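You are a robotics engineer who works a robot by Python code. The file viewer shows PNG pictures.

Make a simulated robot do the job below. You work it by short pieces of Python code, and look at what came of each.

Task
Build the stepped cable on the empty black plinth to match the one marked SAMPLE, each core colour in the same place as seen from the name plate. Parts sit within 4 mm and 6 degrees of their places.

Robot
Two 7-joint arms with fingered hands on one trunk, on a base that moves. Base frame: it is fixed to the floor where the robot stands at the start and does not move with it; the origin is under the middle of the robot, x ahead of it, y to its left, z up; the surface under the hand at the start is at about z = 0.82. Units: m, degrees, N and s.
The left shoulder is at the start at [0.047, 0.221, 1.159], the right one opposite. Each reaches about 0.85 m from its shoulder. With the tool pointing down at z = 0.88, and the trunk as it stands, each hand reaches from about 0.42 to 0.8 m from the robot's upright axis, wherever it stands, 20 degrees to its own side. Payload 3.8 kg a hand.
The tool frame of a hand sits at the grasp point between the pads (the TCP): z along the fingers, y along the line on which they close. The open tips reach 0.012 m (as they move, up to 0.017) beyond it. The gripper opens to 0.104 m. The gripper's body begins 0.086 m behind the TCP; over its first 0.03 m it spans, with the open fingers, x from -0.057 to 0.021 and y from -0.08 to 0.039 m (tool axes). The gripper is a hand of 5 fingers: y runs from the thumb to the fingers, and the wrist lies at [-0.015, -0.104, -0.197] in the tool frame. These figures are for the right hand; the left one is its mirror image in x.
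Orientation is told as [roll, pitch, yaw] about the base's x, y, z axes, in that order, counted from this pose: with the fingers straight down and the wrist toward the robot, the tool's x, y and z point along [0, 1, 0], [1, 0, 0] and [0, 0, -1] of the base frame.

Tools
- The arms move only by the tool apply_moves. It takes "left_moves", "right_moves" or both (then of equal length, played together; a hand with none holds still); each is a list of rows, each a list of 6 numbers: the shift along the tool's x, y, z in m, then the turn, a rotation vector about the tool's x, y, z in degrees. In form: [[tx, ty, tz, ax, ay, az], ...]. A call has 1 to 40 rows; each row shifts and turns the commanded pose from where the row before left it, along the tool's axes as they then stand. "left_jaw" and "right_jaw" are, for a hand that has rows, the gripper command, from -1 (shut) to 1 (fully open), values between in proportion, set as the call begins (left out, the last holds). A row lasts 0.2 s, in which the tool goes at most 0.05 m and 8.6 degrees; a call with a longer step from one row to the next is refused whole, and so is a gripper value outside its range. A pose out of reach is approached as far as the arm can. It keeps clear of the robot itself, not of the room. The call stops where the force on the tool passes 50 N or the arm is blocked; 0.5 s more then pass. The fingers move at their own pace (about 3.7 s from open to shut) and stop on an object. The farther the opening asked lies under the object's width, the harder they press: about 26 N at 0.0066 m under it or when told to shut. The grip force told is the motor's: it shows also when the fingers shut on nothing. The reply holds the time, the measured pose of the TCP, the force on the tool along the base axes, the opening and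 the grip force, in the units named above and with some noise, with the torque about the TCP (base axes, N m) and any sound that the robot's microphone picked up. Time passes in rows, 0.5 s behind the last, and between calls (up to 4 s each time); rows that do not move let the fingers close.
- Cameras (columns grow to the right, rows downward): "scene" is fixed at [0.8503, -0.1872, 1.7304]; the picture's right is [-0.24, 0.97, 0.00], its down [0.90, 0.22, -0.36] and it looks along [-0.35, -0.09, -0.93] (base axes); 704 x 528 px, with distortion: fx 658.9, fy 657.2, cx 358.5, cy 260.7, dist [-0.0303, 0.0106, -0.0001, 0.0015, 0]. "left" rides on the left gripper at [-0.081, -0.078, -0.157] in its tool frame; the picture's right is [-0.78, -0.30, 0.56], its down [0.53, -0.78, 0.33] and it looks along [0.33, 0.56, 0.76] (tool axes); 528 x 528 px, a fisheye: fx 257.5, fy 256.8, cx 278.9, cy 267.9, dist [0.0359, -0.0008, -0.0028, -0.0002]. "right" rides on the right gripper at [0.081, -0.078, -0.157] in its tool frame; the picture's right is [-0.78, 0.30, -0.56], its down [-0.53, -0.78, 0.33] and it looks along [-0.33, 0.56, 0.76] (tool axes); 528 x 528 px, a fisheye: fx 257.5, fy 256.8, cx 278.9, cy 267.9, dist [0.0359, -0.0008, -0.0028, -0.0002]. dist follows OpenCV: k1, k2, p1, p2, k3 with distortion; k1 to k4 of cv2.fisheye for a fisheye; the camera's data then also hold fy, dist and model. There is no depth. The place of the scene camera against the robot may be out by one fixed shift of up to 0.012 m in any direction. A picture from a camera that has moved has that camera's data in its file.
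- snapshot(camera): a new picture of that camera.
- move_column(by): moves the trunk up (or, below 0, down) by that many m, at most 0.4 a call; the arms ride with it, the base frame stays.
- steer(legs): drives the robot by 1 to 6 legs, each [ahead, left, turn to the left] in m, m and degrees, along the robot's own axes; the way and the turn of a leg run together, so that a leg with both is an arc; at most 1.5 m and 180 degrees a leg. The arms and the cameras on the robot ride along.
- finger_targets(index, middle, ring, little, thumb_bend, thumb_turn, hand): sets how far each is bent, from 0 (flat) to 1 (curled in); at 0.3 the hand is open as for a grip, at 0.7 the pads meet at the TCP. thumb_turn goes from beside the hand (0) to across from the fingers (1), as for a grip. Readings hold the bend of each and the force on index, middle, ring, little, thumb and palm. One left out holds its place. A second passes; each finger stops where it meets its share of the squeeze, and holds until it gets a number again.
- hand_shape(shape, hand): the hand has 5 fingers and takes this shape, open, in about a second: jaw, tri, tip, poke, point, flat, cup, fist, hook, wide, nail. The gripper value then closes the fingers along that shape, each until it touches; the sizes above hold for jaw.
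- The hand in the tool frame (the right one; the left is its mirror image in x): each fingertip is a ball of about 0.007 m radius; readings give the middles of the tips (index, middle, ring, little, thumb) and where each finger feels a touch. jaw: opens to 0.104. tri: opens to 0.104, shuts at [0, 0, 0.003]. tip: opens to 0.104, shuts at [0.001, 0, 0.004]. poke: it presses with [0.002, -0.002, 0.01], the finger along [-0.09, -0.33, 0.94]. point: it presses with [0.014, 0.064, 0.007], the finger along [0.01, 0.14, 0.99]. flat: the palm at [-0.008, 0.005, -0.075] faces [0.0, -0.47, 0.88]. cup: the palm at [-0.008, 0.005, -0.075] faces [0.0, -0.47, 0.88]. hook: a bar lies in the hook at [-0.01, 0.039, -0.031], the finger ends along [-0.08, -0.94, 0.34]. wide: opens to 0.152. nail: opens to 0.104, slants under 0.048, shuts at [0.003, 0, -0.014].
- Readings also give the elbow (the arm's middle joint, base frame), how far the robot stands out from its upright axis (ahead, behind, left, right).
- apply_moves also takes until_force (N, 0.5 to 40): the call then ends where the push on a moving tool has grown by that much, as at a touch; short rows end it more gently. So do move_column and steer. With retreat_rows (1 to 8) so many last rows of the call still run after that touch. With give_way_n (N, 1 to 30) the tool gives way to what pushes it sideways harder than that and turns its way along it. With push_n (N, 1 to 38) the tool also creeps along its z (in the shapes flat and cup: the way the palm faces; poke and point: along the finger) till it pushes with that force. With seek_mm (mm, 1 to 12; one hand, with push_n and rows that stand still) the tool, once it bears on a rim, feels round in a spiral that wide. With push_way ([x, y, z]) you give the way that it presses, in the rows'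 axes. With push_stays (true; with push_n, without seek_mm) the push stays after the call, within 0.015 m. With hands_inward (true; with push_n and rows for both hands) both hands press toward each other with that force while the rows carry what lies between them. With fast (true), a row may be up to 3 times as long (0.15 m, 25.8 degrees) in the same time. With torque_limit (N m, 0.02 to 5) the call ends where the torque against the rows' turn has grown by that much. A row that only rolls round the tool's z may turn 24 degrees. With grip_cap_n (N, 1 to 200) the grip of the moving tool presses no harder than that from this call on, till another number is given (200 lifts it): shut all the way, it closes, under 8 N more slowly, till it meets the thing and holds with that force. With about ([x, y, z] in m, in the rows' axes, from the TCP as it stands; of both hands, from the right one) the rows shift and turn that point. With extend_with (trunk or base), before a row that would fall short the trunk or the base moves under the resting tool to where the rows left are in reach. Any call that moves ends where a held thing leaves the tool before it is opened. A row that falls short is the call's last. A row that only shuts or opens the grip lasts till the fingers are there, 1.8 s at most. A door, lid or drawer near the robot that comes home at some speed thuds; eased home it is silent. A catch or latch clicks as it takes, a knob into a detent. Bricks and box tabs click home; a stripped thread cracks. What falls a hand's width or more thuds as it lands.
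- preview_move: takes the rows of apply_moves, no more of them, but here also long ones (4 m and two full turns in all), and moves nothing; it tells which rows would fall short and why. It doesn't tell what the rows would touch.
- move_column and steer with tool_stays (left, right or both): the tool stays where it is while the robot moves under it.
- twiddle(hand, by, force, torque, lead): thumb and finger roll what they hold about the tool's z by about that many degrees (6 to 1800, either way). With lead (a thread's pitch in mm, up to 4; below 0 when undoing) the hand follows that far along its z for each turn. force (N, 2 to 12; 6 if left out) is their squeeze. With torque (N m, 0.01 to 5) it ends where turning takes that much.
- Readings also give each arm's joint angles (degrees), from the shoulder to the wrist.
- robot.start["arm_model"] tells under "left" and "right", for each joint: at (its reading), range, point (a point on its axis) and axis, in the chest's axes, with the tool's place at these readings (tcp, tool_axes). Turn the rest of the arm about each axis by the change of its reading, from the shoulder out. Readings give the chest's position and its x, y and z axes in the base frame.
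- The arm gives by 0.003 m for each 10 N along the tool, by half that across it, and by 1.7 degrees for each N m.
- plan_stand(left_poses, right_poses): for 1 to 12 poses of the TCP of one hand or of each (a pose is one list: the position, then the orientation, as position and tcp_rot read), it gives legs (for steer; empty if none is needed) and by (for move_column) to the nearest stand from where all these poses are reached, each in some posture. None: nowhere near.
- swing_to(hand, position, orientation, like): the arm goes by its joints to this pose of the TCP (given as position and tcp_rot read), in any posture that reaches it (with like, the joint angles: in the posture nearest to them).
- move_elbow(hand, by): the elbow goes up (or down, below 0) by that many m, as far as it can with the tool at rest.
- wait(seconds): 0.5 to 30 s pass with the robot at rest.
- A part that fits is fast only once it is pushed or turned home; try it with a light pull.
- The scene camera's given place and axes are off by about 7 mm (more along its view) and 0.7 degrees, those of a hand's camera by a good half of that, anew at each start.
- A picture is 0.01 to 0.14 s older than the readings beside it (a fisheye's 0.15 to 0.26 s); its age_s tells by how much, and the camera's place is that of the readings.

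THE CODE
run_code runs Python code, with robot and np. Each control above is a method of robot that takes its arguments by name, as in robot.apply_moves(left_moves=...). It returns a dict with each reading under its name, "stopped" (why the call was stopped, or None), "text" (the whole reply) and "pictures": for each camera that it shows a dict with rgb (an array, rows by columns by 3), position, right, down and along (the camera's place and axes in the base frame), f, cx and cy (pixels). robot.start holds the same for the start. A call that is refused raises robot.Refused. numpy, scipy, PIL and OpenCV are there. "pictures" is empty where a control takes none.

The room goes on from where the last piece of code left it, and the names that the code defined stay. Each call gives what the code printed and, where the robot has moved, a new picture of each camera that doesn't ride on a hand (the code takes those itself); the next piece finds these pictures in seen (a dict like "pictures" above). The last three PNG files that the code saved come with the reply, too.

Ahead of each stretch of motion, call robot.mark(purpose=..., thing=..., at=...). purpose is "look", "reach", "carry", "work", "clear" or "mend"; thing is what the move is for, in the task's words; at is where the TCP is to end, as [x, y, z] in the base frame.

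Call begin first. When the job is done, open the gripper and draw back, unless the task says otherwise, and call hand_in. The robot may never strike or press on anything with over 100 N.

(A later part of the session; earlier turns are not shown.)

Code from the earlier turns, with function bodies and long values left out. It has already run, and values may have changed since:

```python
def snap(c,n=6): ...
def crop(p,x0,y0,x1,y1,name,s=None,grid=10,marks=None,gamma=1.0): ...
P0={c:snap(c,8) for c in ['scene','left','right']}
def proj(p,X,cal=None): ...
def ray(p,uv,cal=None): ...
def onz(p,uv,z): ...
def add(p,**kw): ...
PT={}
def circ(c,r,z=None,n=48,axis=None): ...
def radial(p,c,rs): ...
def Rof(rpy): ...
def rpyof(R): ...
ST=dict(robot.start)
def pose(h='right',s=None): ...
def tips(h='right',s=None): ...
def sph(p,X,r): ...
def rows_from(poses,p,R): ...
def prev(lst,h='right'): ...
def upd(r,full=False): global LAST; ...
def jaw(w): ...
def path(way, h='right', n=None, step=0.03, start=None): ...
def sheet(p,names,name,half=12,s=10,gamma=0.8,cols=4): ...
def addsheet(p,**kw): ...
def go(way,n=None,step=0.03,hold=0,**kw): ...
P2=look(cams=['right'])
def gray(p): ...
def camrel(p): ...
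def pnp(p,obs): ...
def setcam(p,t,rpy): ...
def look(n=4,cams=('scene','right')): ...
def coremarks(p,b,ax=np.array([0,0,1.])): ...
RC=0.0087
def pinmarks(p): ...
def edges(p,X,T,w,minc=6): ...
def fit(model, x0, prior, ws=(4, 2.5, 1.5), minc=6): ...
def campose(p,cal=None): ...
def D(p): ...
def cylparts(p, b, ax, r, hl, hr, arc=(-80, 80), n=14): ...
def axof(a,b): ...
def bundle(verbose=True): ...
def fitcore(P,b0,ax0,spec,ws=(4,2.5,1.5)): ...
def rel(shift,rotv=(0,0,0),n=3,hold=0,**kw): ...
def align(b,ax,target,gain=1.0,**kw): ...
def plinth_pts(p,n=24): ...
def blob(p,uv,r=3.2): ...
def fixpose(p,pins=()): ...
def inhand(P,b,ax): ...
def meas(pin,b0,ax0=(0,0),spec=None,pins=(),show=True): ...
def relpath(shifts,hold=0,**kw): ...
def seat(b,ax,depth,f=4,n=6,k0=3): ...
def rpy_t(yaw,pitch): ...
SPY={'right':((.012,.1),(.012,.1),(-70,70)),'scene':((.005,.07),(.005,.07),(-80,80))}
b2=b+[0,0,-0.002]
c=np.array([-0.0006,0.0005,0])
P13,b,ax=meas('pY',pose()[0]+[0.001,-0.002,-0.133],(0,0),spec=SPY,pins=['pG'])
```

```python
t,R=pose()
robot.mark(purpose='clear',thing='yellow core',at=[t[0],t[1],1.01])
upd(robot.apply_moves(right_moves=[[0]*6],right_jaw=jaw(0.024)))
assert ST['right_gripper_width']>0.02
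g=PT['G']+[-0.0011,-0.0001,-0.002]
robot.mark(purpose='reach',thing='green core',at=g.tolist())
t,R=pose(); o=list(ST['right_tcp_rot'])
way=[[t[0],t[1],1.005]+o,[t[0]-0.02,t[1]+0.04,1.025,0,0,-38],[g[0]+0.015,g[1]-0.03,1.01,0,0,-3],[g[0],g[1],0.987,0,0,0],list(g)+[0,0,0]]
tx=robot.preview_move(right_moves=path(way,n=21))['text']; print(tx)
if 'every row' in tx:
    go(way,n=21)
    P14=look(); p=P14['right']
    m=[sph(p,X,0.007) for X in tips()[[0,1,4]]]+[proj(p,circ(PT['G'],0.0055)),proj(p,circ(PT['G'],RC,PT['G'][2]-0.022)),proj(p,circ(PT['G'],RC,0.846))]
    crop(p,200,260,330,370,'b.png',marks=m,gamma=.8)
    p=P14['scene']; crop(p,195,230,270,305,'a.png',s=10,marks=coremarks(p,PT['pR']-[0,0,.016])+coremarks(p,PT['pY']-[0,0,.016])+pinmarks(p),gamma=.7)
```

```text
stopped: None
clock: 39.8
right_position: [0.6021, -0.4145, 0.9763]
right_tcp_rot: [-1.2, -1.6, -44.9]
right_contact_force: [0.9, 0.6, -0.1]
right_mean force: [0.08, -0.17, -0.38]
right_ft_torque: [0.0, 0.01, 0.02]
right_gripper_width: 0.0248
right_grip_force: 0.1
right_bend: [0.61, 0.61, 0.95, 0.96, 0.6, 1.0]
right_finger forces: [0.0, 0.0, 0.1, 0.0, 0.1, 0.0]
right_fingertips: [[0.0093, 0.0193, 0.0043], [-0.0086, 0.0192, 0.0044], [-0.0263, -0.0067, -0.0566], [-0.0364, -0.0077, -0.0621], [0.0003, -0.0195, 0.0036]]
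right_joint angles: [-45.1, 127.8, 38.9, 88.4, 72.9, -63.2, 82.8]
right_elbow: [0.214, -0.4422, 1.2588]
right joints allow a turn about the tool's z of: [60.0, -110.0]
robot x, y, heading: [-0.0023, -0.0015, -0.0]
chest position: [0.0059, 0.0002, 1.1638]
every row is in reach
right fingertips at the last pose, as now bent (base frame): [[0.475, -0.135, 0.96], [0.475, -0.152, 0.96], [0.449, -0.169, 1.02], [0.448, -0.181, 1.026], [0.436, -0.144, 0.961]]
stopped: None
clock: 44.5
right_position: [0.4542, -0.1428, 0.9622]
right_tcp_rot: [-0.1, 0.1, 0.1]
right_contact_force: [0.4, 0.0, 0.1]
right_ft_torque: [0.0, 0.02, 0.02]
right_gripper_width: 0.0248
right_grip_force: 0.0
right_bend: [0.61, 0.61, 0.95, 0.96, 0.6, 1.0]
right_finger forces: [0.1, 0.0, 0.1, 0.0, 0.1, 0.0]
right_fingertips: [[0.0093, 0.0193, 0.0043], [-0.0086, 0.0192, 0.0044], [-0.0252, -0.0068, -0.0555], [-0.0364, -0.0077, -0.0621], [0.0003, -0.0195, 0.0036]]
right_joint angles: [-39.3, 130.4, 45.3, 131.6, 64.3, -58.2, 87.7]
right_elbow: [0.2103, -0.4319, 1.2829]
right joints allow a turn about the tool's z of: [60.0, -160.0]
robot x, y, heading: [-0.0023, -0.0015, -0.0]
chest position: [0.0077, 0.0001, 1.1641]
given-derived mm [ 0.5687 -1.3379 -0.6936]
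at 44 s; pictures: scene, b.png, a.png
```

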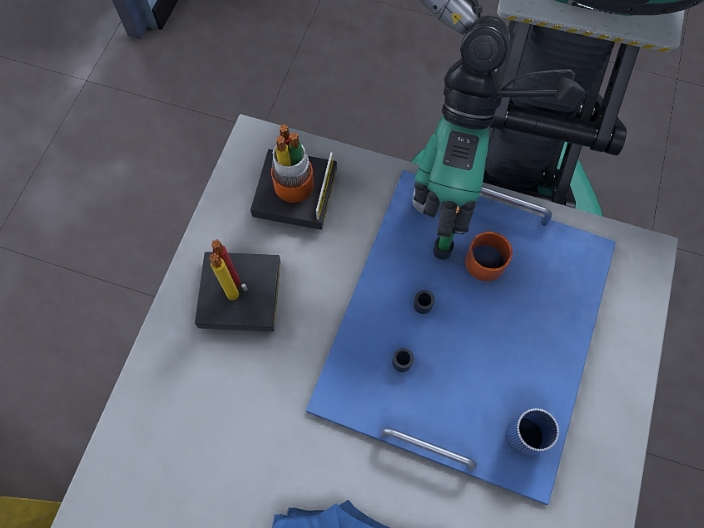

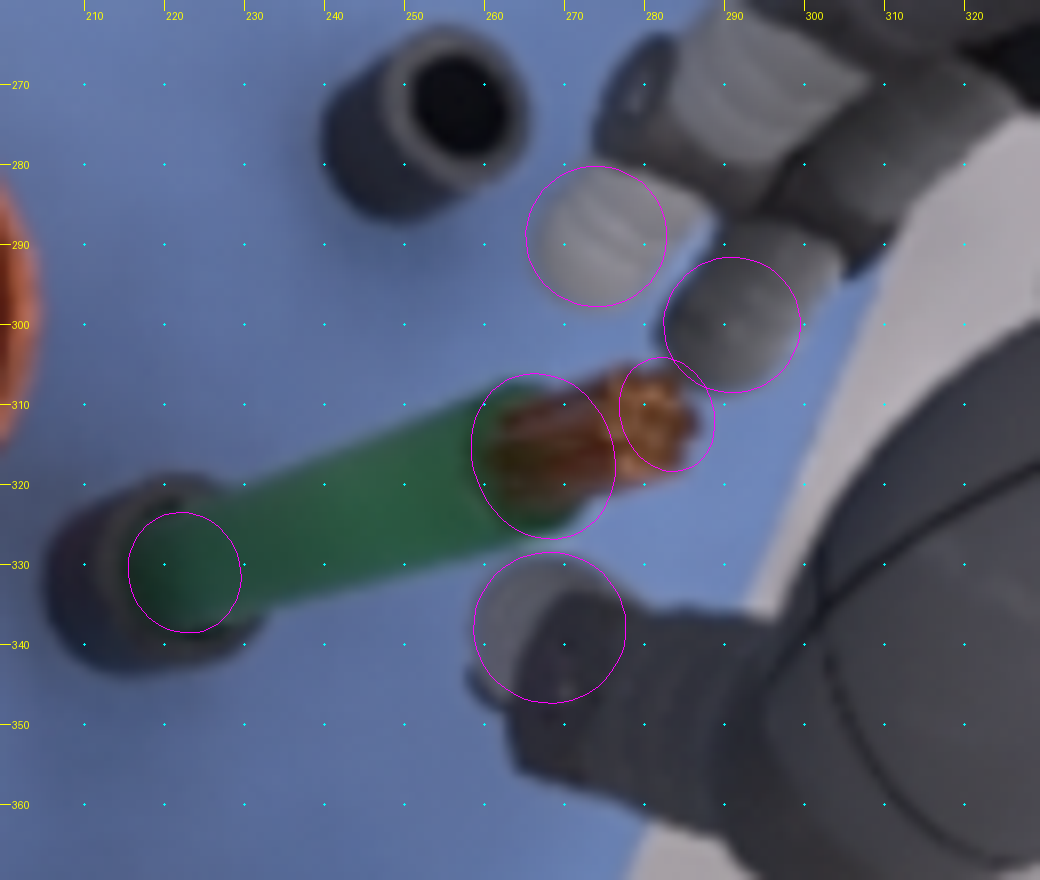

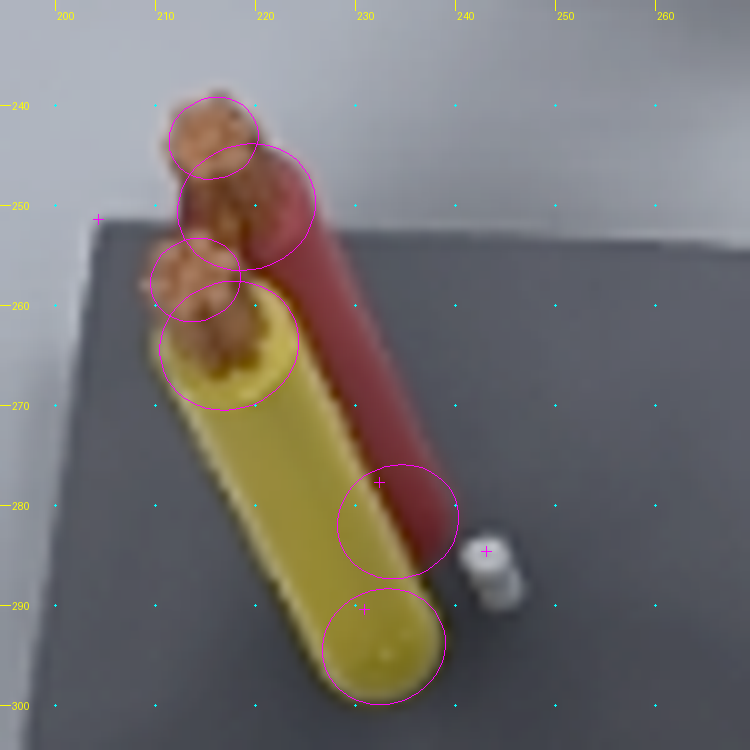

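```python
upd(robot.apply_moves(right_moves=[[0]*6]*2,right_jaw=-1,grip_cap_n=12))
upd(robot.wait(seconds=1.0))
ff=ST['right_finger forces']; assert min(ff[0],ff[1],ff[4])>1
t,R=pose()
h=list(PT['pG']+[-0.004,0.010,0.136+0.008])
robot.mark(purpose='carry',thing='green core',at=[float(PT['pG'][0]),float(PT['pG'][1]),0.979])
way=[[t[0],t[1],0.995,0,0,0],[t[0]+0.025,t[1]-0.035,1.025,0,0,4],[h[0]-0.008,h[1]+0.028,1.018]+rpy_t(35,-2),h+rpy_t(37,-2)]
tx=robot.preview_move(right_moves=path(way,n=21))['text']; print(tx)
if 'every row' in tx:
    go(way,n=21,hold=3)
    P15=look()
    mp=fixpose(P15['right'],['pG'])
    t,R=pose(); b=t+R@[0,-0.002,0.136]
    p=P15['right']; crop(p,150,260,310,400,'a.png',marks=coremarks(p,b)+pinmarks(p)+mp,gamma=.8)
    p=P15['scene']; crop(p,185,225,290,335,'b.png',marks=coremarks(p,b)+pinmarks(p),gamma=.7)
```

```text
stopped: None
clock: 46.5
right_position: [0.4546, -0.1429, 0.9621]
right_tcp_rot: [-0.1, 0.1, 0.1]
right_contact_force: [1.0, 0.1, -0.1]
right_mean force: [0.05, 0.13, 0.03]
right_ft_torque: [0.0, 0.04, -0.03]
right_gripper_width: 0.0038
right_grip_force: 8.5
right_bend: [0.68, 0.71, 1.0, 1.0, 0.67, 1.0]
right_finger forces: [5.0, 2.2, 0.0, 0.1, 6.2, 0.1]
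right_fingertips: [[0.0093, 0.0093, 0.0044], [-0.0097, 0.0035, 0.0026], [-0.0245, -0.0068, -0.0623], [-0.0368, -0.0076, -0.0689], [-0.0001, -0.0097, 0.0023]]
right_touch: [[0.0059, 0.0047, 0.0041], [-0.0033, 0.0026, 0.003], -, -, [0.0017, -0.0039, 0.0019]]
right_joint angles: [-39.3, 130.4, 45.3, 131.5, 64.3, -58.2, 87.7]
right_elbow: [0.2103, -0.4319, 1.2829]
right joints allow a turn about the tool's z of: [60.0, -160.0]
robot x, y, heading: [-0.0023, -0.0015, -0.0]
chest position: [0.008, 0.0, 1.1641]
stopped: None
clock: 47.5
right_position: [0.4546, -0.1429, 0.9621]
right_tcp_rot: [-0.1, 0.1, 0.1]
right_contact_force: [-0.4, -0.5, 1.0]
right_mean force: [0.11, -0.13, 0.09]
right_ft_torque: [-0.01, 0.0, 0.0]
right_gripper_width: 0.003
right_grip_force: 8.3
right_bend: [0.68, 0.71, 1.0, 1.0, 0.68, 1.0]
right_finger forces: [6.6, 3.2, 0.0, 0.0, 6.3, 0.0]
right_fingertips: [[0.0092, 0.0087, 0.0043], [-0.009, 0.005, 0.0029], [-0.025, -0.005, -0.0643], [-0.0372, -0.0059, -0.0718], [-0.0001, -0.0097, 0.0023]]
right_touch: [[0.0064, 0.0058, 0.0035], [-0.0043, 0.0029, 0.0034], -, -, [0.0015, -0.0039, 0.0026]]
right_joint angles: [-39.3, 130.4, 45.3, 131.5, 64.3, -58.2, 87.7]
right_elbow: [0.2103, -0.4319, 1.2829]
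robot x, y, heading: [-0.0023, -0.0015, -0.0]
chest position: [0.008, 0.0, 1.1641]
every row is in reach
right fingertips at the last pose, as now bent (base frame): [[0.591, -0.383, 0.999], [0.598, -0.399, 1.0], [0.598, -0.42, 1.068], [0.604, -0.43, 1.074], [0.581, -0.401, 1.001]]
stopped: None
clock: 52.4
right_position: [0.5898, -0.3953, 1.0015]
right_tcp_rot: [0.1, -2.1, 36.7]
right_contact_force: [0.3, 0.6, -1.3]
right_mean force: [0.03, 0.14, -1.0]
right_ft_torque: [-0.03, -0.02, 0.0]
right_gripper_width: 0.0016
right_grip_force: 11.3
right_bend: [0.69, 0.71, 1.0, 1.0, 0.68, 1.0]
right_finger forces: [10.4, 3.6, 0.1, 0.0, 11.5, 0.0]
right_fingertips: [[0.0104, 0.0082, 0.0037], [-0.008, 0.004, 0.0045], [-0.025, -0.0042, -0.0652], [-0.0372, -0.0059, -0.0718], [0.0004, -0.0088, 0.0013]]
right_touch: [[0.0074, 0.0038, 0.0036], [-0.0042, 0.0017, 0.0026], -, -, [0.0011, -0.0034, 0.0025]]
right_joint angles: [-51.9, 114.9, 53.2, 75.1, 128.4, -53.1, -40.3]
right_elbow: [0.1782, -0.4772, 1.2156]
right joints allow a turn about the tool's z of: [150.0, -50.0]
robot x, y, heading: [-0.0023, -0.0015, -0.0]
chest position: [0.008, -0.0001, 1.1641]
given-derived mm [0.0361 0.1595 1.3254]
fit n 65 med abs px 0.0844937972519042
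pic pose fix [-0.07 -2.18 -1.22] [-0.07  0.02 -0.01] bias -0.1263684265059864
pG blob-pred [0.9823 0.2277]
at 52 s; pictures: scene, a.png, b.png
```

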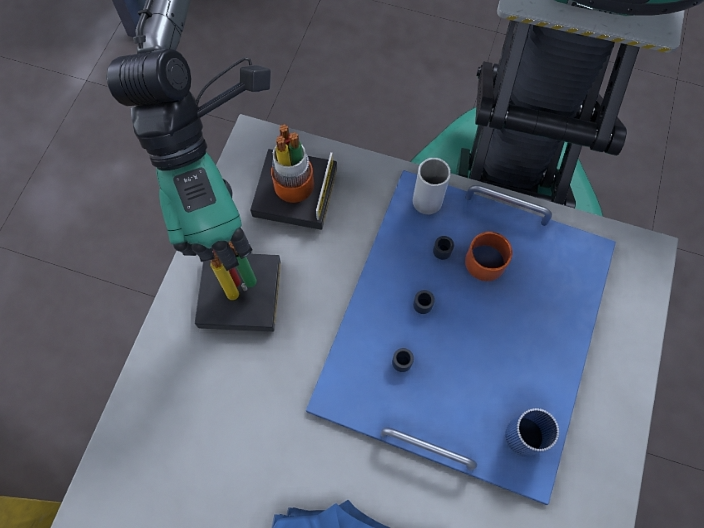

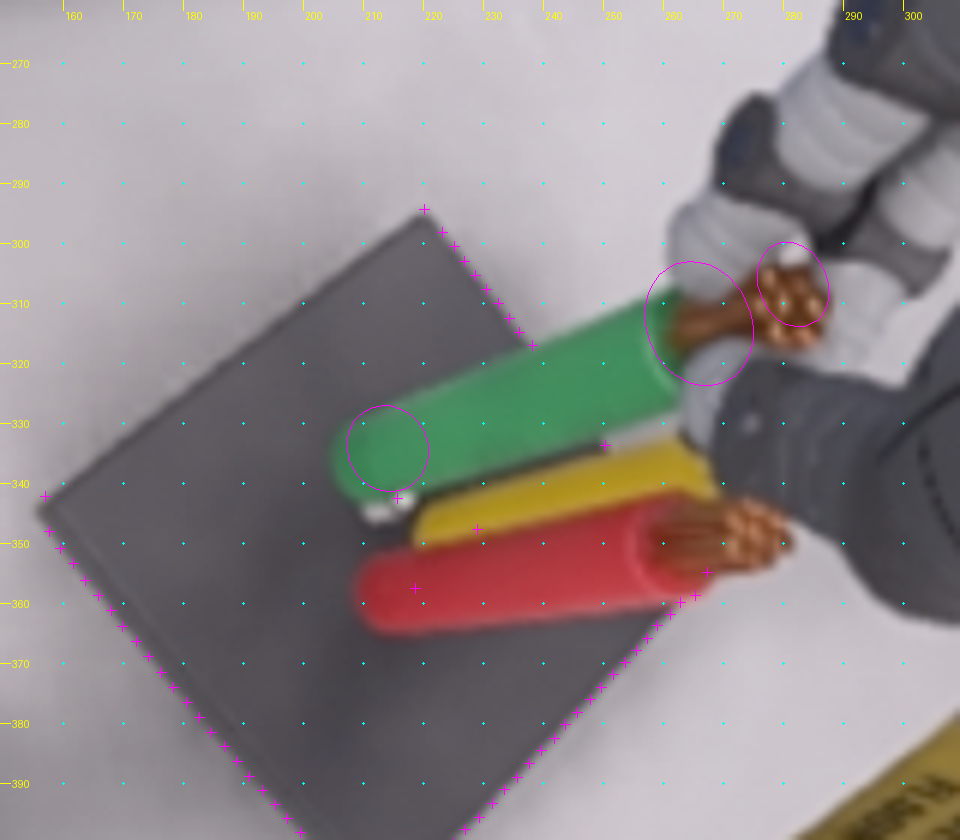

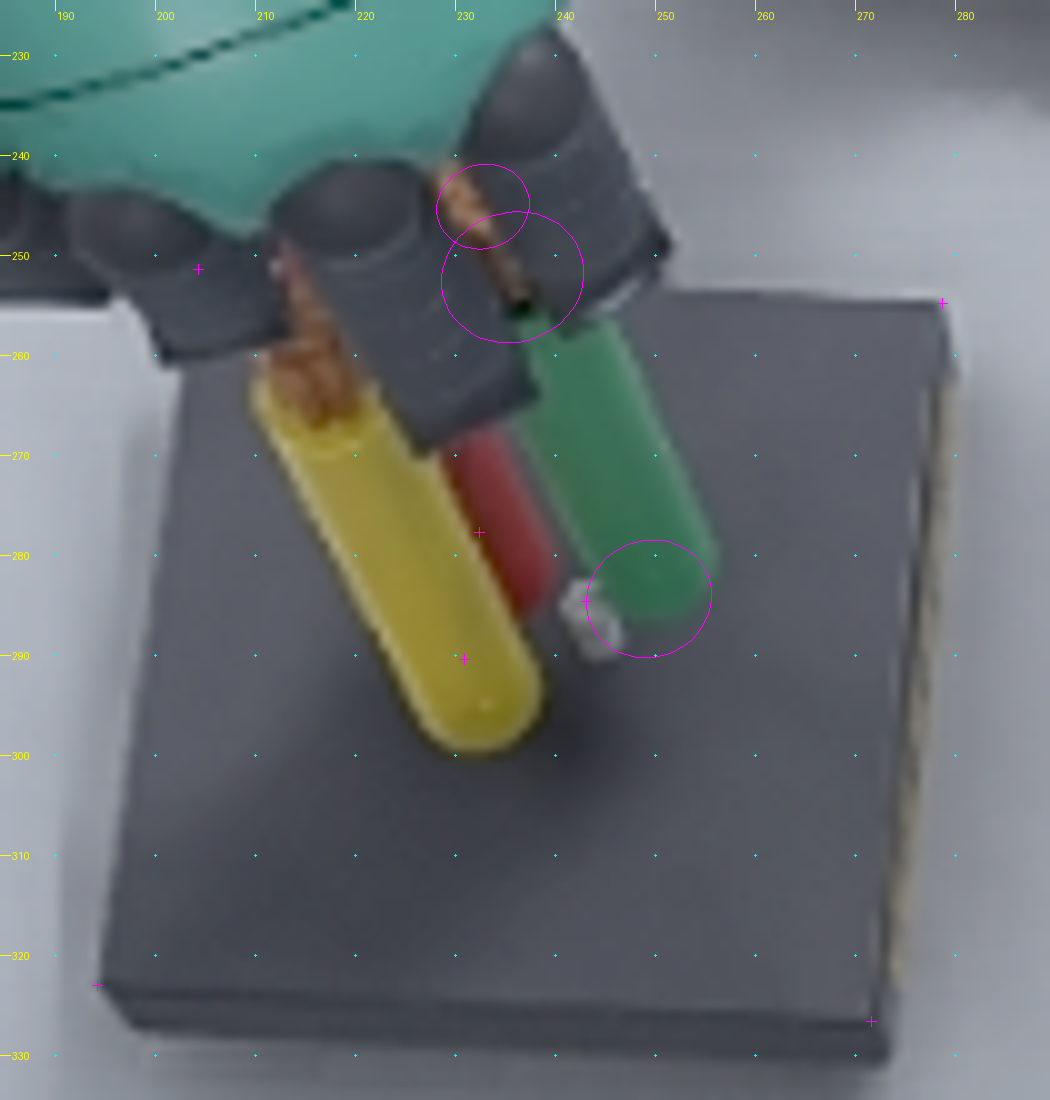

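```python
SPG={'right':((.012,.1),(.012,.1),(-70,70)),'scene':((.005,.06),(.005,.07),(-80,80))}
b,ax,mk=fitcore(P15,b+[-0.004,0.001,0],[0.02,-0.02],SPG); print('foot-pin',(b-PT['pG'])*1000,'top',b+ax*.139); inhand(P15,b,ax)
p=P15['right']; crop(p,190,290,300,380,'a.png',marks=coremarks(p,b,ax)+coremarks(p,PT['pR']-[0,0,.016])+pinmarks(p)+mk['right'],gamma=.8)
p=P15['scene']; crop(p,200,230,270,305,'b.png',s=12,marks=coremarks(p,b,ax)+pinmarks(p)+mk['scene'],gamma=.7)
```

```text
fit n 90 med abs px 0.1343016814467333
foot [ 0.5875 -0.3949  0.8692] tilt deg [ 0.6349 -0.9241] r 0.00977291251628747 bias [-0.0453 -0.0581] sd mm [0.1558 0.1235 0.4295]
foot-pin [-4.6023  8.6974 11.6681] top [ 0.5891 -0.3972  1.0082]
in hand: foot mm [  3.3548  -4.7692 130.9757] axis [-1.0674  2.0018]
at 52 s; pictures: a.png, b.png
```

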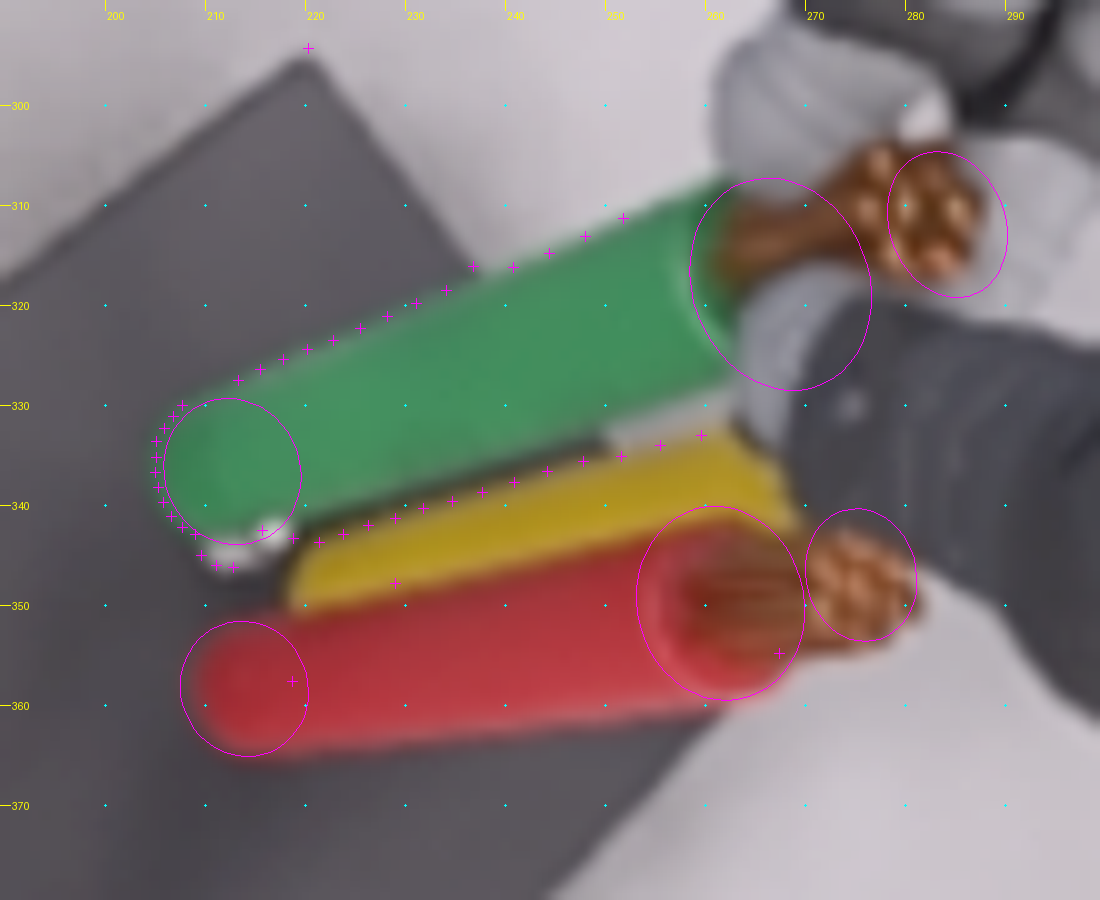

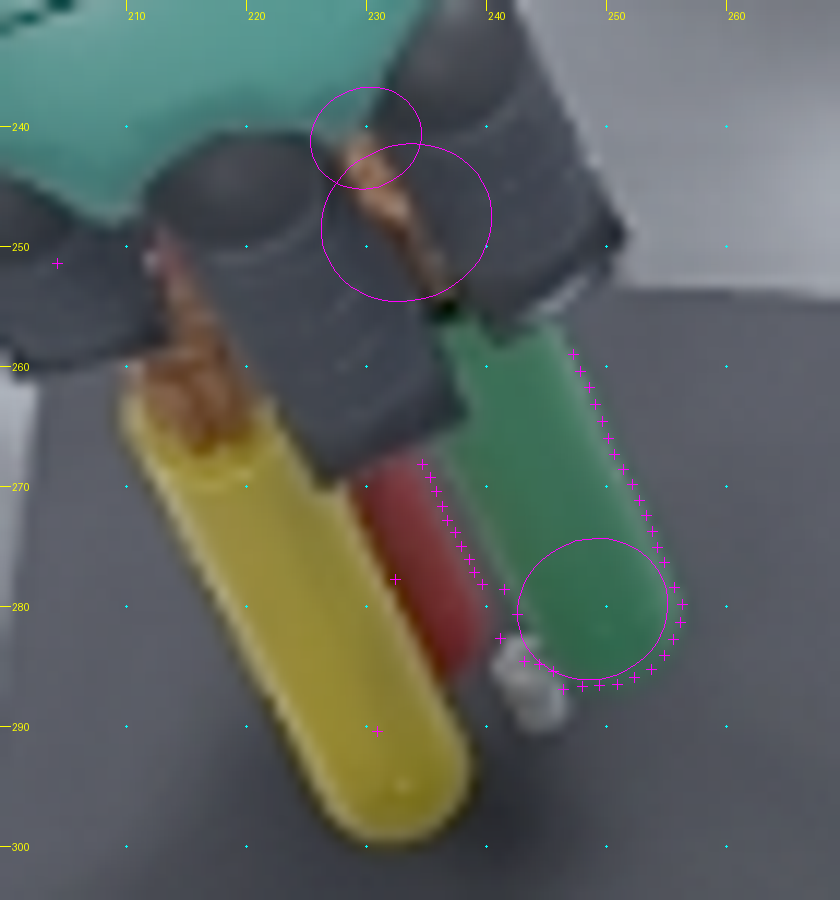

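```python
from scipy.ndimage import spline_filter
def feat(p,kind):
    q={k:v for k,v in p.items() if k!='spl'}; I=p['rgb'].astype(float); R_,G_,B_=I[...,0],I[...,1],I[...,2]
    F={'g':np.clip(G_-np.maximum(R_,B_-8),0,None),'r':np.clip(R_-G_,0,None)*(G_<0.75*R_+20),'y':np.clip(G_-B_,0,None)*(R_>G_-5)}[kind]
    s=spline_filter(F,3); q['spl']=[s,s,s]; return q
for dz in (0.018,0.02,0.022): print(dz,proj(P0['scene'],PT['c10']-[0,0,dz]),proj(P0['right'],PT['c00']-[0,0,dz]),proj(P2['right'],PT['c11']-[0,0,dz]))
a_,b_,s_=P2['right']['sheet']['c11']; print('seen',(198.0,327.5),(256.5,297.0),(a_+779/s_,b_+400/s_))
def fixpose2(p,redfoot):
    p['d']=np.zeros(6); X,T=plinth_pts(p)
    a,b_=PT['c11'],PT['c01']; u=np.linspace(.06,.94,24)[:,None]
    X=np.r_[X,a+(b_-a)*u]; T=np.r_[T,np.tile((b_-a)/np.linalg.norm(b_-a),(24,1))]
    q=feat(p,'r'); X2,T2=cylparts(p,redfoot,np.array([0,0,1.]),RC,(.005,.11),(.005,.11),(-70,70))
    x,sd,mk=fit(lambda x:[(p,x[:6],X,T,x[6]),(q,x[:6],X2,T2,x[7])],np.zeros(8),[0.0015]*3+[np.radians(.15)]*3+[.2,.3],ws=(3,1.5),minc=10)
    p['d']=x[:6]; R=campose(p)[1]; print('pic pose fix',(R@x[:3]*1000).round(2),(R@np.degrees(x[3:6])).round(2),'bias',x[6:])
    return mk['right']
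RF=np.array([0.5865,-0.4217,0.8416])
mp=fixpose2(P15['right'],RF)
b,ax,mk=fitcore({c:feat(P15[c],'g') for c in P15},b+[0,0.001,-0.004],[0.02,-0.02],SPG); print('foot-pin',(b-PT['pG'])*1000,'top',b+ax*.139); inhand(P15,b,ax)
p=P15['right']; crop(p,150,285,300,410,'a.png',marks=coremarks(p,b,ax)+coremarks(p,RF)+pinmarks(p)+mk['right']+mp,gamma=.8)
p=P15['scene']; crop(p,200,230,270,305,'b.png',s=12,marks=coremarks(p,b,ax)+pinmarks(p)+mk['scene'],gamma=.7)
```

```text
0.018 [[197.0318 326.6097]] [[257.4521 296.2329]] [[324.7743 385.2367]]
0.02 [[197.336  326.9984]] [[256.9623 296.4712]] [[323.8659 385.2265]]
0.022 [[197.6391 327.3855]] [[256.4756 296.708 ]] [[322.9641 385.2155]]
seen (198.0, 327.5) (256.5, 297.0) (np.float64(323.20000000000005), np.float64(385.1))
fit n 134 med abs px 0.11517004440229683
pic pose fix [ 0.93  0.32 -1.16] [-0.41  0.18 -0.27] bias [-0.163   0.6081]
fit n 92 med abs px 0.09620011070583669
foot [ 0.5871 -0.3938  0.8665] tilt deg [ 1.6237 -0.2284] r 0.008559606912934883 bias [-0.0087 -0.039 ] sd mm [0.134  0.1043 0.3909]
foot-pin [-5.0009  9.8103  8.9939] top [ 0.5911 -0.3944  1.0055]
in hand: foot mm [  4.3268  -4.7679 133.4876] axis [-1.2708  2.8811]
at 52 s; pictures: a.png, b.png
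```

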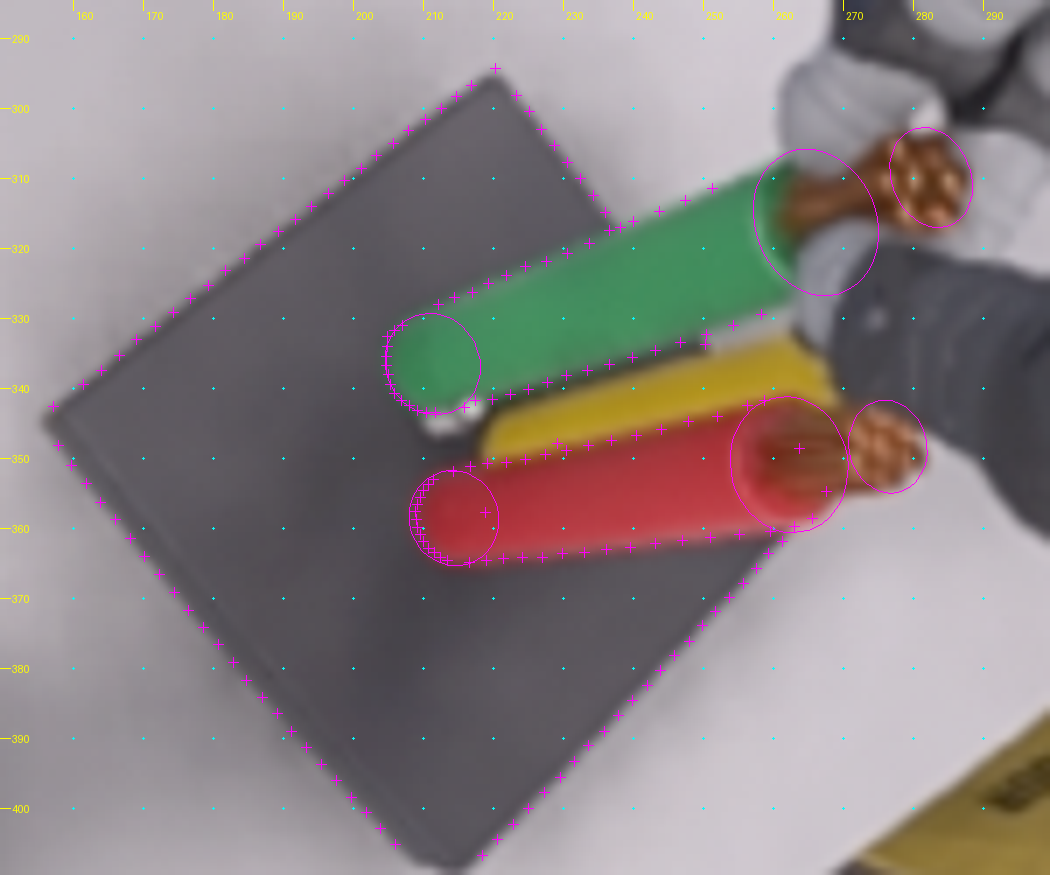

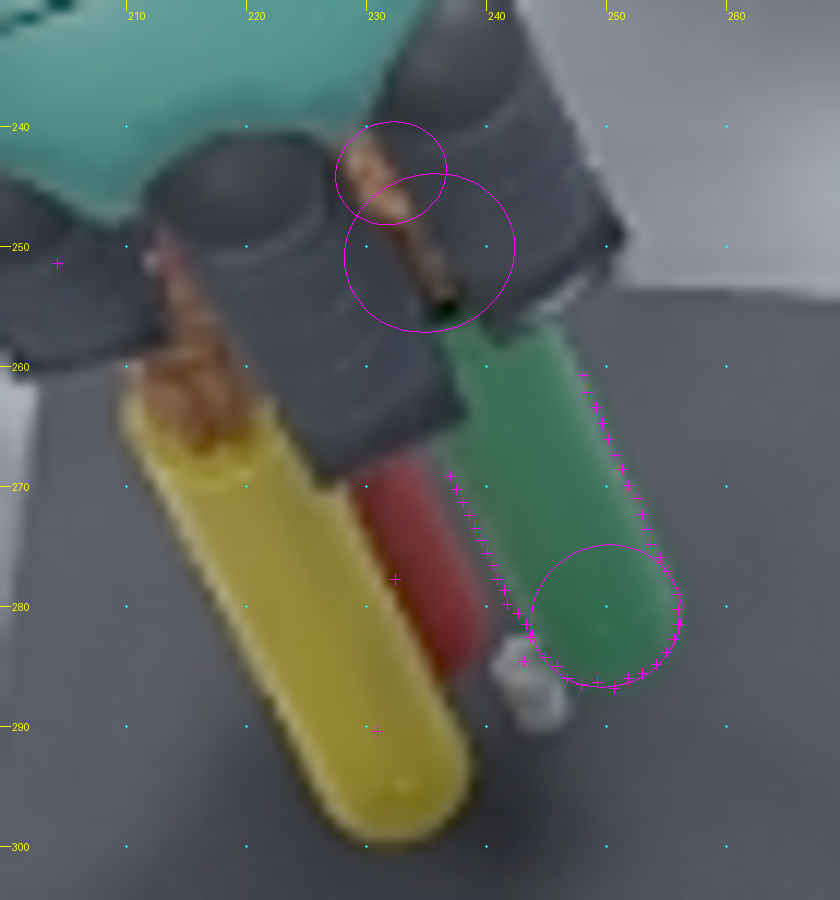

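```python
def plinth_pts(p,n=24):
    C=[PT[k] for k in ['c00','c10','c11','c01']]; c=campose(p)[0]; X=[];T=[]
    for i in range(4):
        a,b_=C[i],C[(i+1)%4]; t=(b_-a)/np.linalg.norm(b_-a); nrm=np.array([t[1],-t[0],0])
        if (c-a)@nrm>-0.004:
            if i==2: continue
            if (c-a)@nrm<0.03: continue
            dz=np.array([0,0,-0.022])
        else: dz=0
        for u in np.linspace(.06,.94,n): X.append(a+(b_-a)*u+dz); T.append(t)
    return np.array(X),np.array(T)
def measG(P,b0,ax0):
    mp=fixpose2(P['right'],RF)
    b,ax,mk=fitcore({c:feat(P[c],'g') for c in P},b0,ax0,SPG); print('foot-pin',(b-PT['pG'])*1000,'top',b+ax*.139); inhand(P,b,ax)
    p=P['right']; crop(p,150,275,300,400,'a.png',marks=coremarks(p,b,ax)+coremarks(p,RF)+pinmarks(p)+mk['right']+mp,gamma=.8)
    p=P['scene']; crop(p,200,230,270,305,'b.png',s=12,marks=coremarks(p,b,ax)+pinmarks(p)+mk['scene'],gamma=.7)
    return b,ax
b,ax=measG(P15,b,ax[:2])
align(b,ax,PT['pG']+[0,0,0.004],gain=0.9,n=4,hold=2)
SPG['scene']=((.005,.045),(.005,.07),(-80,80))
P16=look(); b,ax=measG(P16,PT['pG']+[0,0,0.004],[0,0])
```

```text
fit n 134 med abs px 0.12111348994405285
pic pose fix [ 1.15  0.35 -1.49] [-0.42  0.23 -0.28] bias [-0.0642  0.5842]
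fit n 92 med abs px 0.10258324191488398
foot [ 0.587  -0.3939  0.8663] tilt deg [ 1.6751 -0.202 ] r 0.00855184492218557 bias [-0.0177 -0.0477] sd mm [0.1338 0.1044 0.3877]
foot-pin [-5.0974  9.7481  8.7877] top [ 0.5911 -0.3944  1.0053]
in hand: foot mm [  4.3564  -4.8156 133.2656] axis [-1.2594  2.8905]
shift mm [ 1.5413 -9.3192 -4.7582] rot [-0.1818 -1.5069  0.    ]
stopped: None
clock: 53.7
right_position: [0.5917, -0.4042, 0.9975]
right_tcp_rot: [-1.2, -2.8, 37.0]
right_contact_force: [0.1, -0.1, -0.8]
right_mean force: [-0.02, 0.22, -0.56]
right_ft_torque: [0.01, -0.01, 0.01]
right_gripper_width: 0.0011
right_grip_force: 12.4
right_bend: [0.68, 0.71, 1.0, 1.0, 0.68, 1.0]
right_finger forces: [10.6, 3.5, 0.0, 0.0, 11.5, 0.0]
right_fingertips: [[0.0104, 0.0082, 0.0037], [-0.008, 0.004, 0.0045], [-0.025, -0.0042, -0.0652], [-0.0372, -0.0059, -0.0718], [0.0004, -0.0088, 0.0013]]
right_touch: [[0.0069, 0.0051, 0.004], [-0.0027, 0.0032, 0.0042], -, -, [0.0017, -0.0043, 0.0029]]
right_joint angles: [-52.6, 113.9, 53.4, 74.9, 128.5, -51.9, -42.7]
right_elbow: [0.1788, -0.4759, 1.2167]
right joints allow a turn about the tool's z of: [160.0, -50.0]
robot x, y, heading: [-0.0023, -0.0015, -0.0]
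chest position: [0.008, -0.0001, 1.1641]
given-derived mm [-2.528  -0.4904 -0.4582]
fit n 138 med abs px 0.12970814762202848
pic pose fix [-1.07 -1.48 -2.57] [-0.17 -0.03 -0.07] bias [-0.0704  0.3856]
fit n 92 med abs px 0.15271785234046067
foot [ 0.5908 -0.4049  0.8632] tilt deg [0.3162 0.6308] r 0.008405018298349337 bias [ 0.4901 -0.0883] sd mm [0.1554 0.1088 0.4395]
foot-pin [-1.3807 -1.2313  5.6526] top [ 0.5915 -0.4033  1.0022]
in hand: foot mm [  4.2017  -5.3438 131.6883] axis [-1.0401  3.348 ]
at 54 s; pictures: scene, a.png, b.png
```

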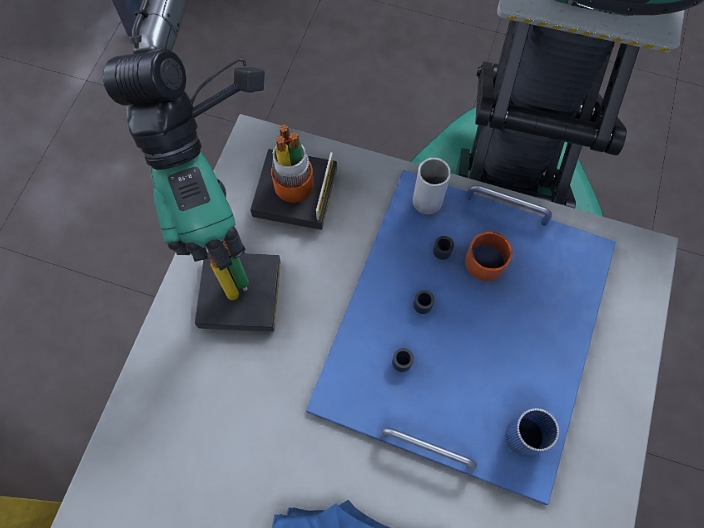

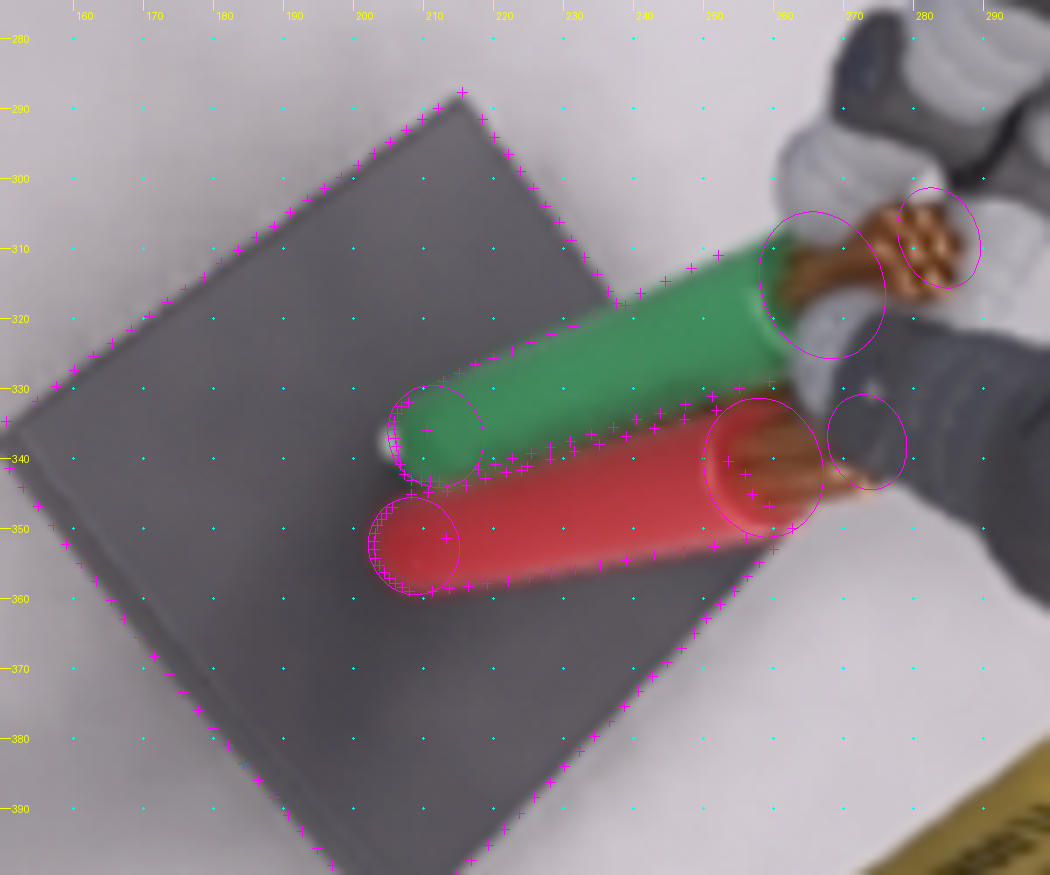

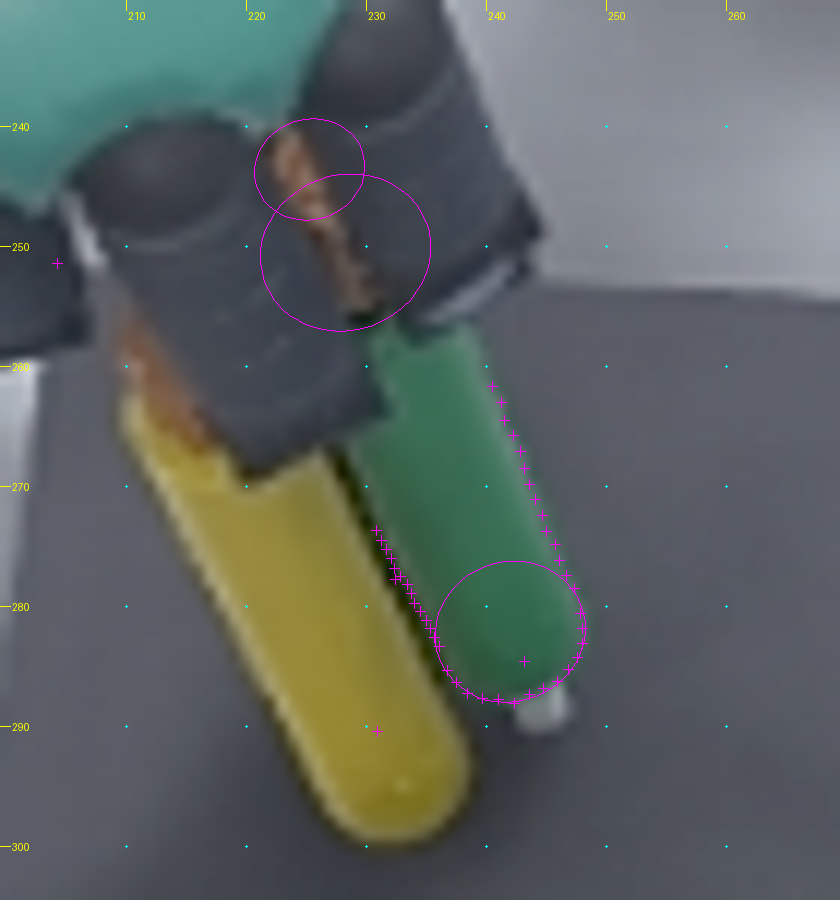

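```python
c=np.array([0.0011,0.0009,0])
relpath([c+[0,0,-0.0008],c+[0,0,-0.003],c+[0,0,-0.005],c+[0,0,-0.007],c+[0,0,-0.009],c+[0,0,-0.011]],until_force=2.5)
P17=look(); b,ax=measG(P17,PT['pG']+[0,0,ST['right_position'][2]-0.9975+0.004],[0,0])
```

```text
stopped: stopped in row 3 (right hand): the force on the tool changed by as much as was asked; the commanded pose now lies on the row's line, as far along as the tool got
clock: 54.8
right_position: [0.5911, -0.4025, 0.9973]
right_tcp_rot: [-1.2, -2.8, 37.0]
right_contact_force: [0.0, 0.2, -1.6]
right_ft_torque: [-0.01, 0.01, -0.02]
right_gripper_width: 0.0011
right_grip_force: 12.2
right_bend: [0.68, 0.71, 1.0, 1.0, 0.68, 1.0]
right_finger forces: [10.6, 3.6, 0.0, 0.0, 11.4, 0.0]
right_fingertips: [[0.0104, 0.0082, 0.0037], [-0.008, 0.004, 0.0045], [-0.025, -0.0042, -0.0652], [-0.0372, -0.0059, -0.0718], [0.0004, -0.0088, 0.0013]]
right_touch: [[0.0074, 0.0049, 0.004], [-0.0034, 0.003, 0.0037], -, -, [0.0023, -0.0042, 0.0038]]
right_joint angles: [-52.7, 114.2, 53.3, 74.9, 128.5, -51.8, -42.5]
right_elbow: [0.1768, -0.4763, 1.2175]
right joints allow a turn about the tool's z of: [160.0, -50.0]
robot x, y, heading: [-0.0023, -0.0015, -0.0]
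chest position: [0.0081, -0.0001, 1.1641]
stopped in row 3 (right hand): the force on the tool changed by as much as was asked; the commanded pose now lies on the row's line, as far along as the tool got
given-derived mm [-0.328  -1.6904 -0.5582]
fit n 136 med abs px 0.10566647002304425
pic pose fix [-0.69 -2.24 -1.88] [-0.11 -0.11 -0.1 ] bias [-0.1982  0.238 ]
fit n 92 med abs px 0.15981232754886823
foot [ 0.5911 -0.4044  0.859 ] tilt deg [0.6571 0.9252] r 0.008279367200388266 bias [ 0.0896 -0.0486] sd mm [0.1678 0.1234 0.4744]
foot-pin [-1.0448 -0.7638  1.5047] top [ 0.5927 -0.4022  0.998 ]
in hand: foot mm [  3.6443  -5.9109 136.4835] axis [-1.0087  3.9024]
at 55 s; pictures: scene, a.png, b.png
```

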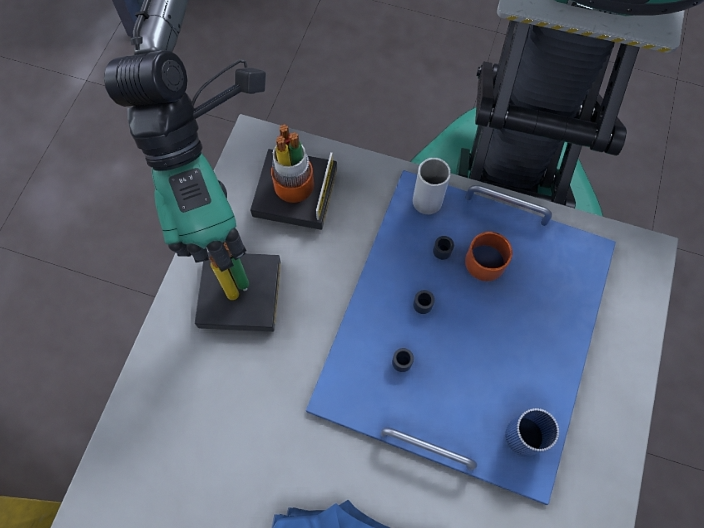

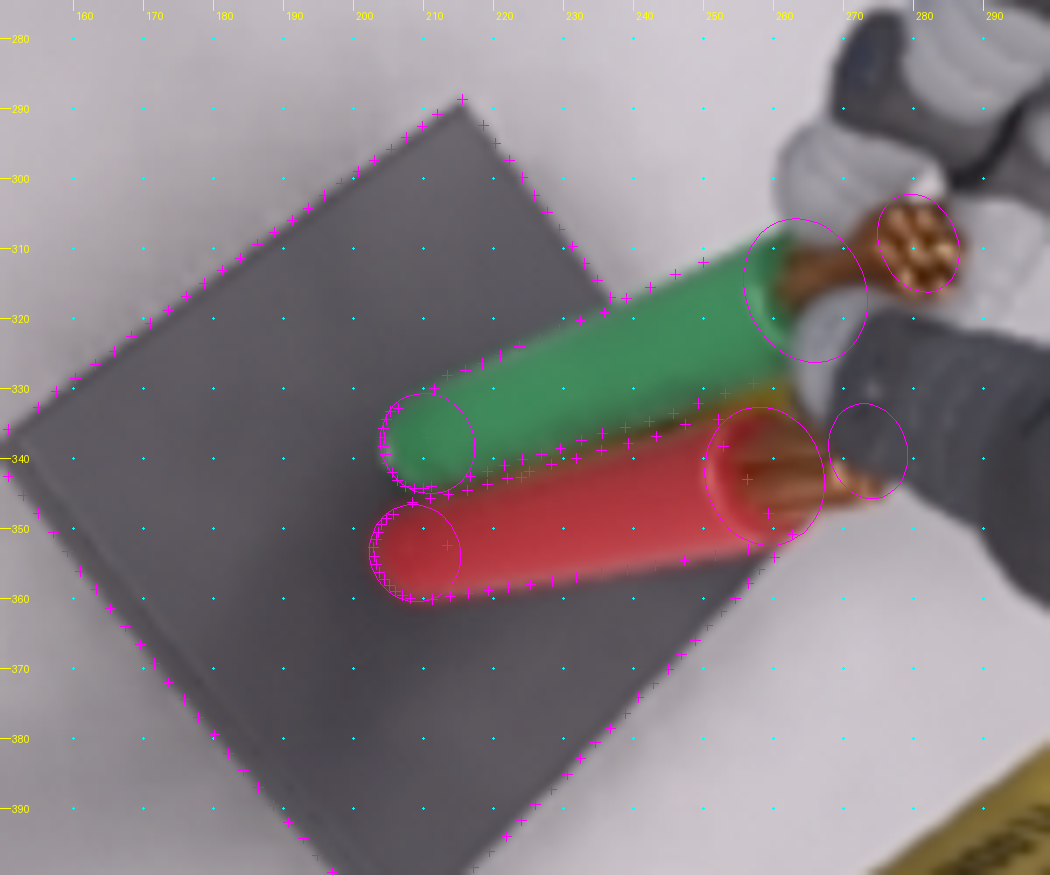

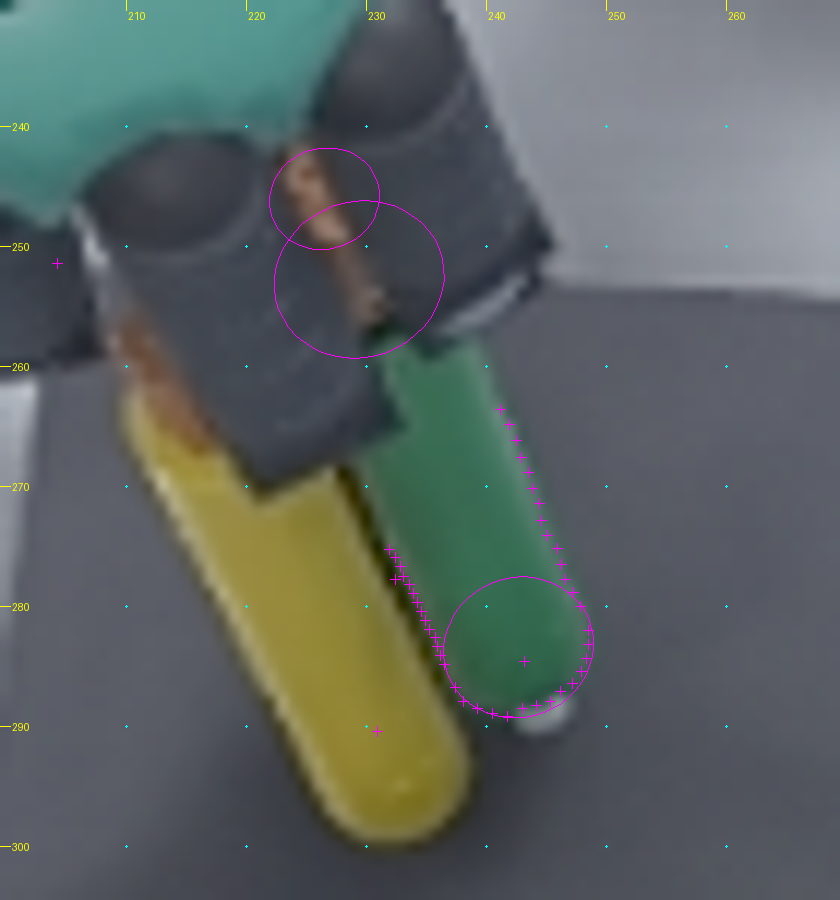

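```python
relpath([[0.0013,0.0007,0.0003]],hold=2)
P18=look(); b,ax=measG(P18,PT['pG']+[0,0,0.0015],[0.01,0.01])
print(proj(P18['scene'],b),proj(P18['scene'],PT['pG']))
```

```text
stopped: None
clock: 55.5
right_position: [0.5921, -0.4035, 0.9971]
right_tcp_rot: [-1.2, -2.8, 37.0]
right_contact_force: [-1.1, 0.0, -1.5]
right_mean force: [0.01, -0.17, -1.57]
right_ft_torque: [0.01, 0.01, 0.02]
right_gripper_width: 0.0011
right_grip_force: 12.4
right_bend: [0.68, 0.71, 1.0, 1.0, 0.68, 1.0]
right_finger forces: [10.6, 3.5, 0.0, 0.0, 11.4, 0.0]
right_fingertips: [[0.0104, 0.0082, 0.0037], [-0.008, 0.004, 0.0045], [-0.025, -0.0042, -0.0652], [-0.0372, -0.0059, -0.0718], [0.0004, -0.0088, 0.0013]]
right_touch: [[0.0066, 0.0054, 0.0038], [-0.0029, 0.0031, 0.0041], -, -, [0.0015, -0.0036, 0.003]]
right_joint angles: [-52.9, 114.4, 53.4, 74.6, 128.7, -51.8, -42.6]
right_elbow: [0.1811, -0.4764, 1.2167]
right joints allow a turn about the tool's z of: [160.0, -40.0]
robot x, y, heading: [-0.0023, -0.0015, -0.0]
chest position: [0.008, -0.0001, 1.1641]
given-derived mm [ 0.872   0.0096 -0.2582]
fit n 134 med abs px 0.09668870677700549
pic pose fix [-0.17 -0.14 -1.15] [-0.19 -0.05 -0.15] bias [-0.2312  0.2891]
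fit n 92 med abs px 0.16133639007602488
foot [ 0.5928 -0.4035  0.8616] tilt deg [0.1593 0.8557] r 0.008177038434553132 bias [ 0.118  -0.0813] sd mm [0.1665 0.1118 0.4534]
foot-pin [0.6687 0.102  4.0709] top [ 0.5932 -0.4015  1.0006]
in hand: foot mm [  3.4913  -5.2151 134.38  ] axis [-0.7897  3.3646]
[[242.6466 284.0772]] [[243.167  284.6039]]
at 56 s; pictures: scene, a.png, b.png
```

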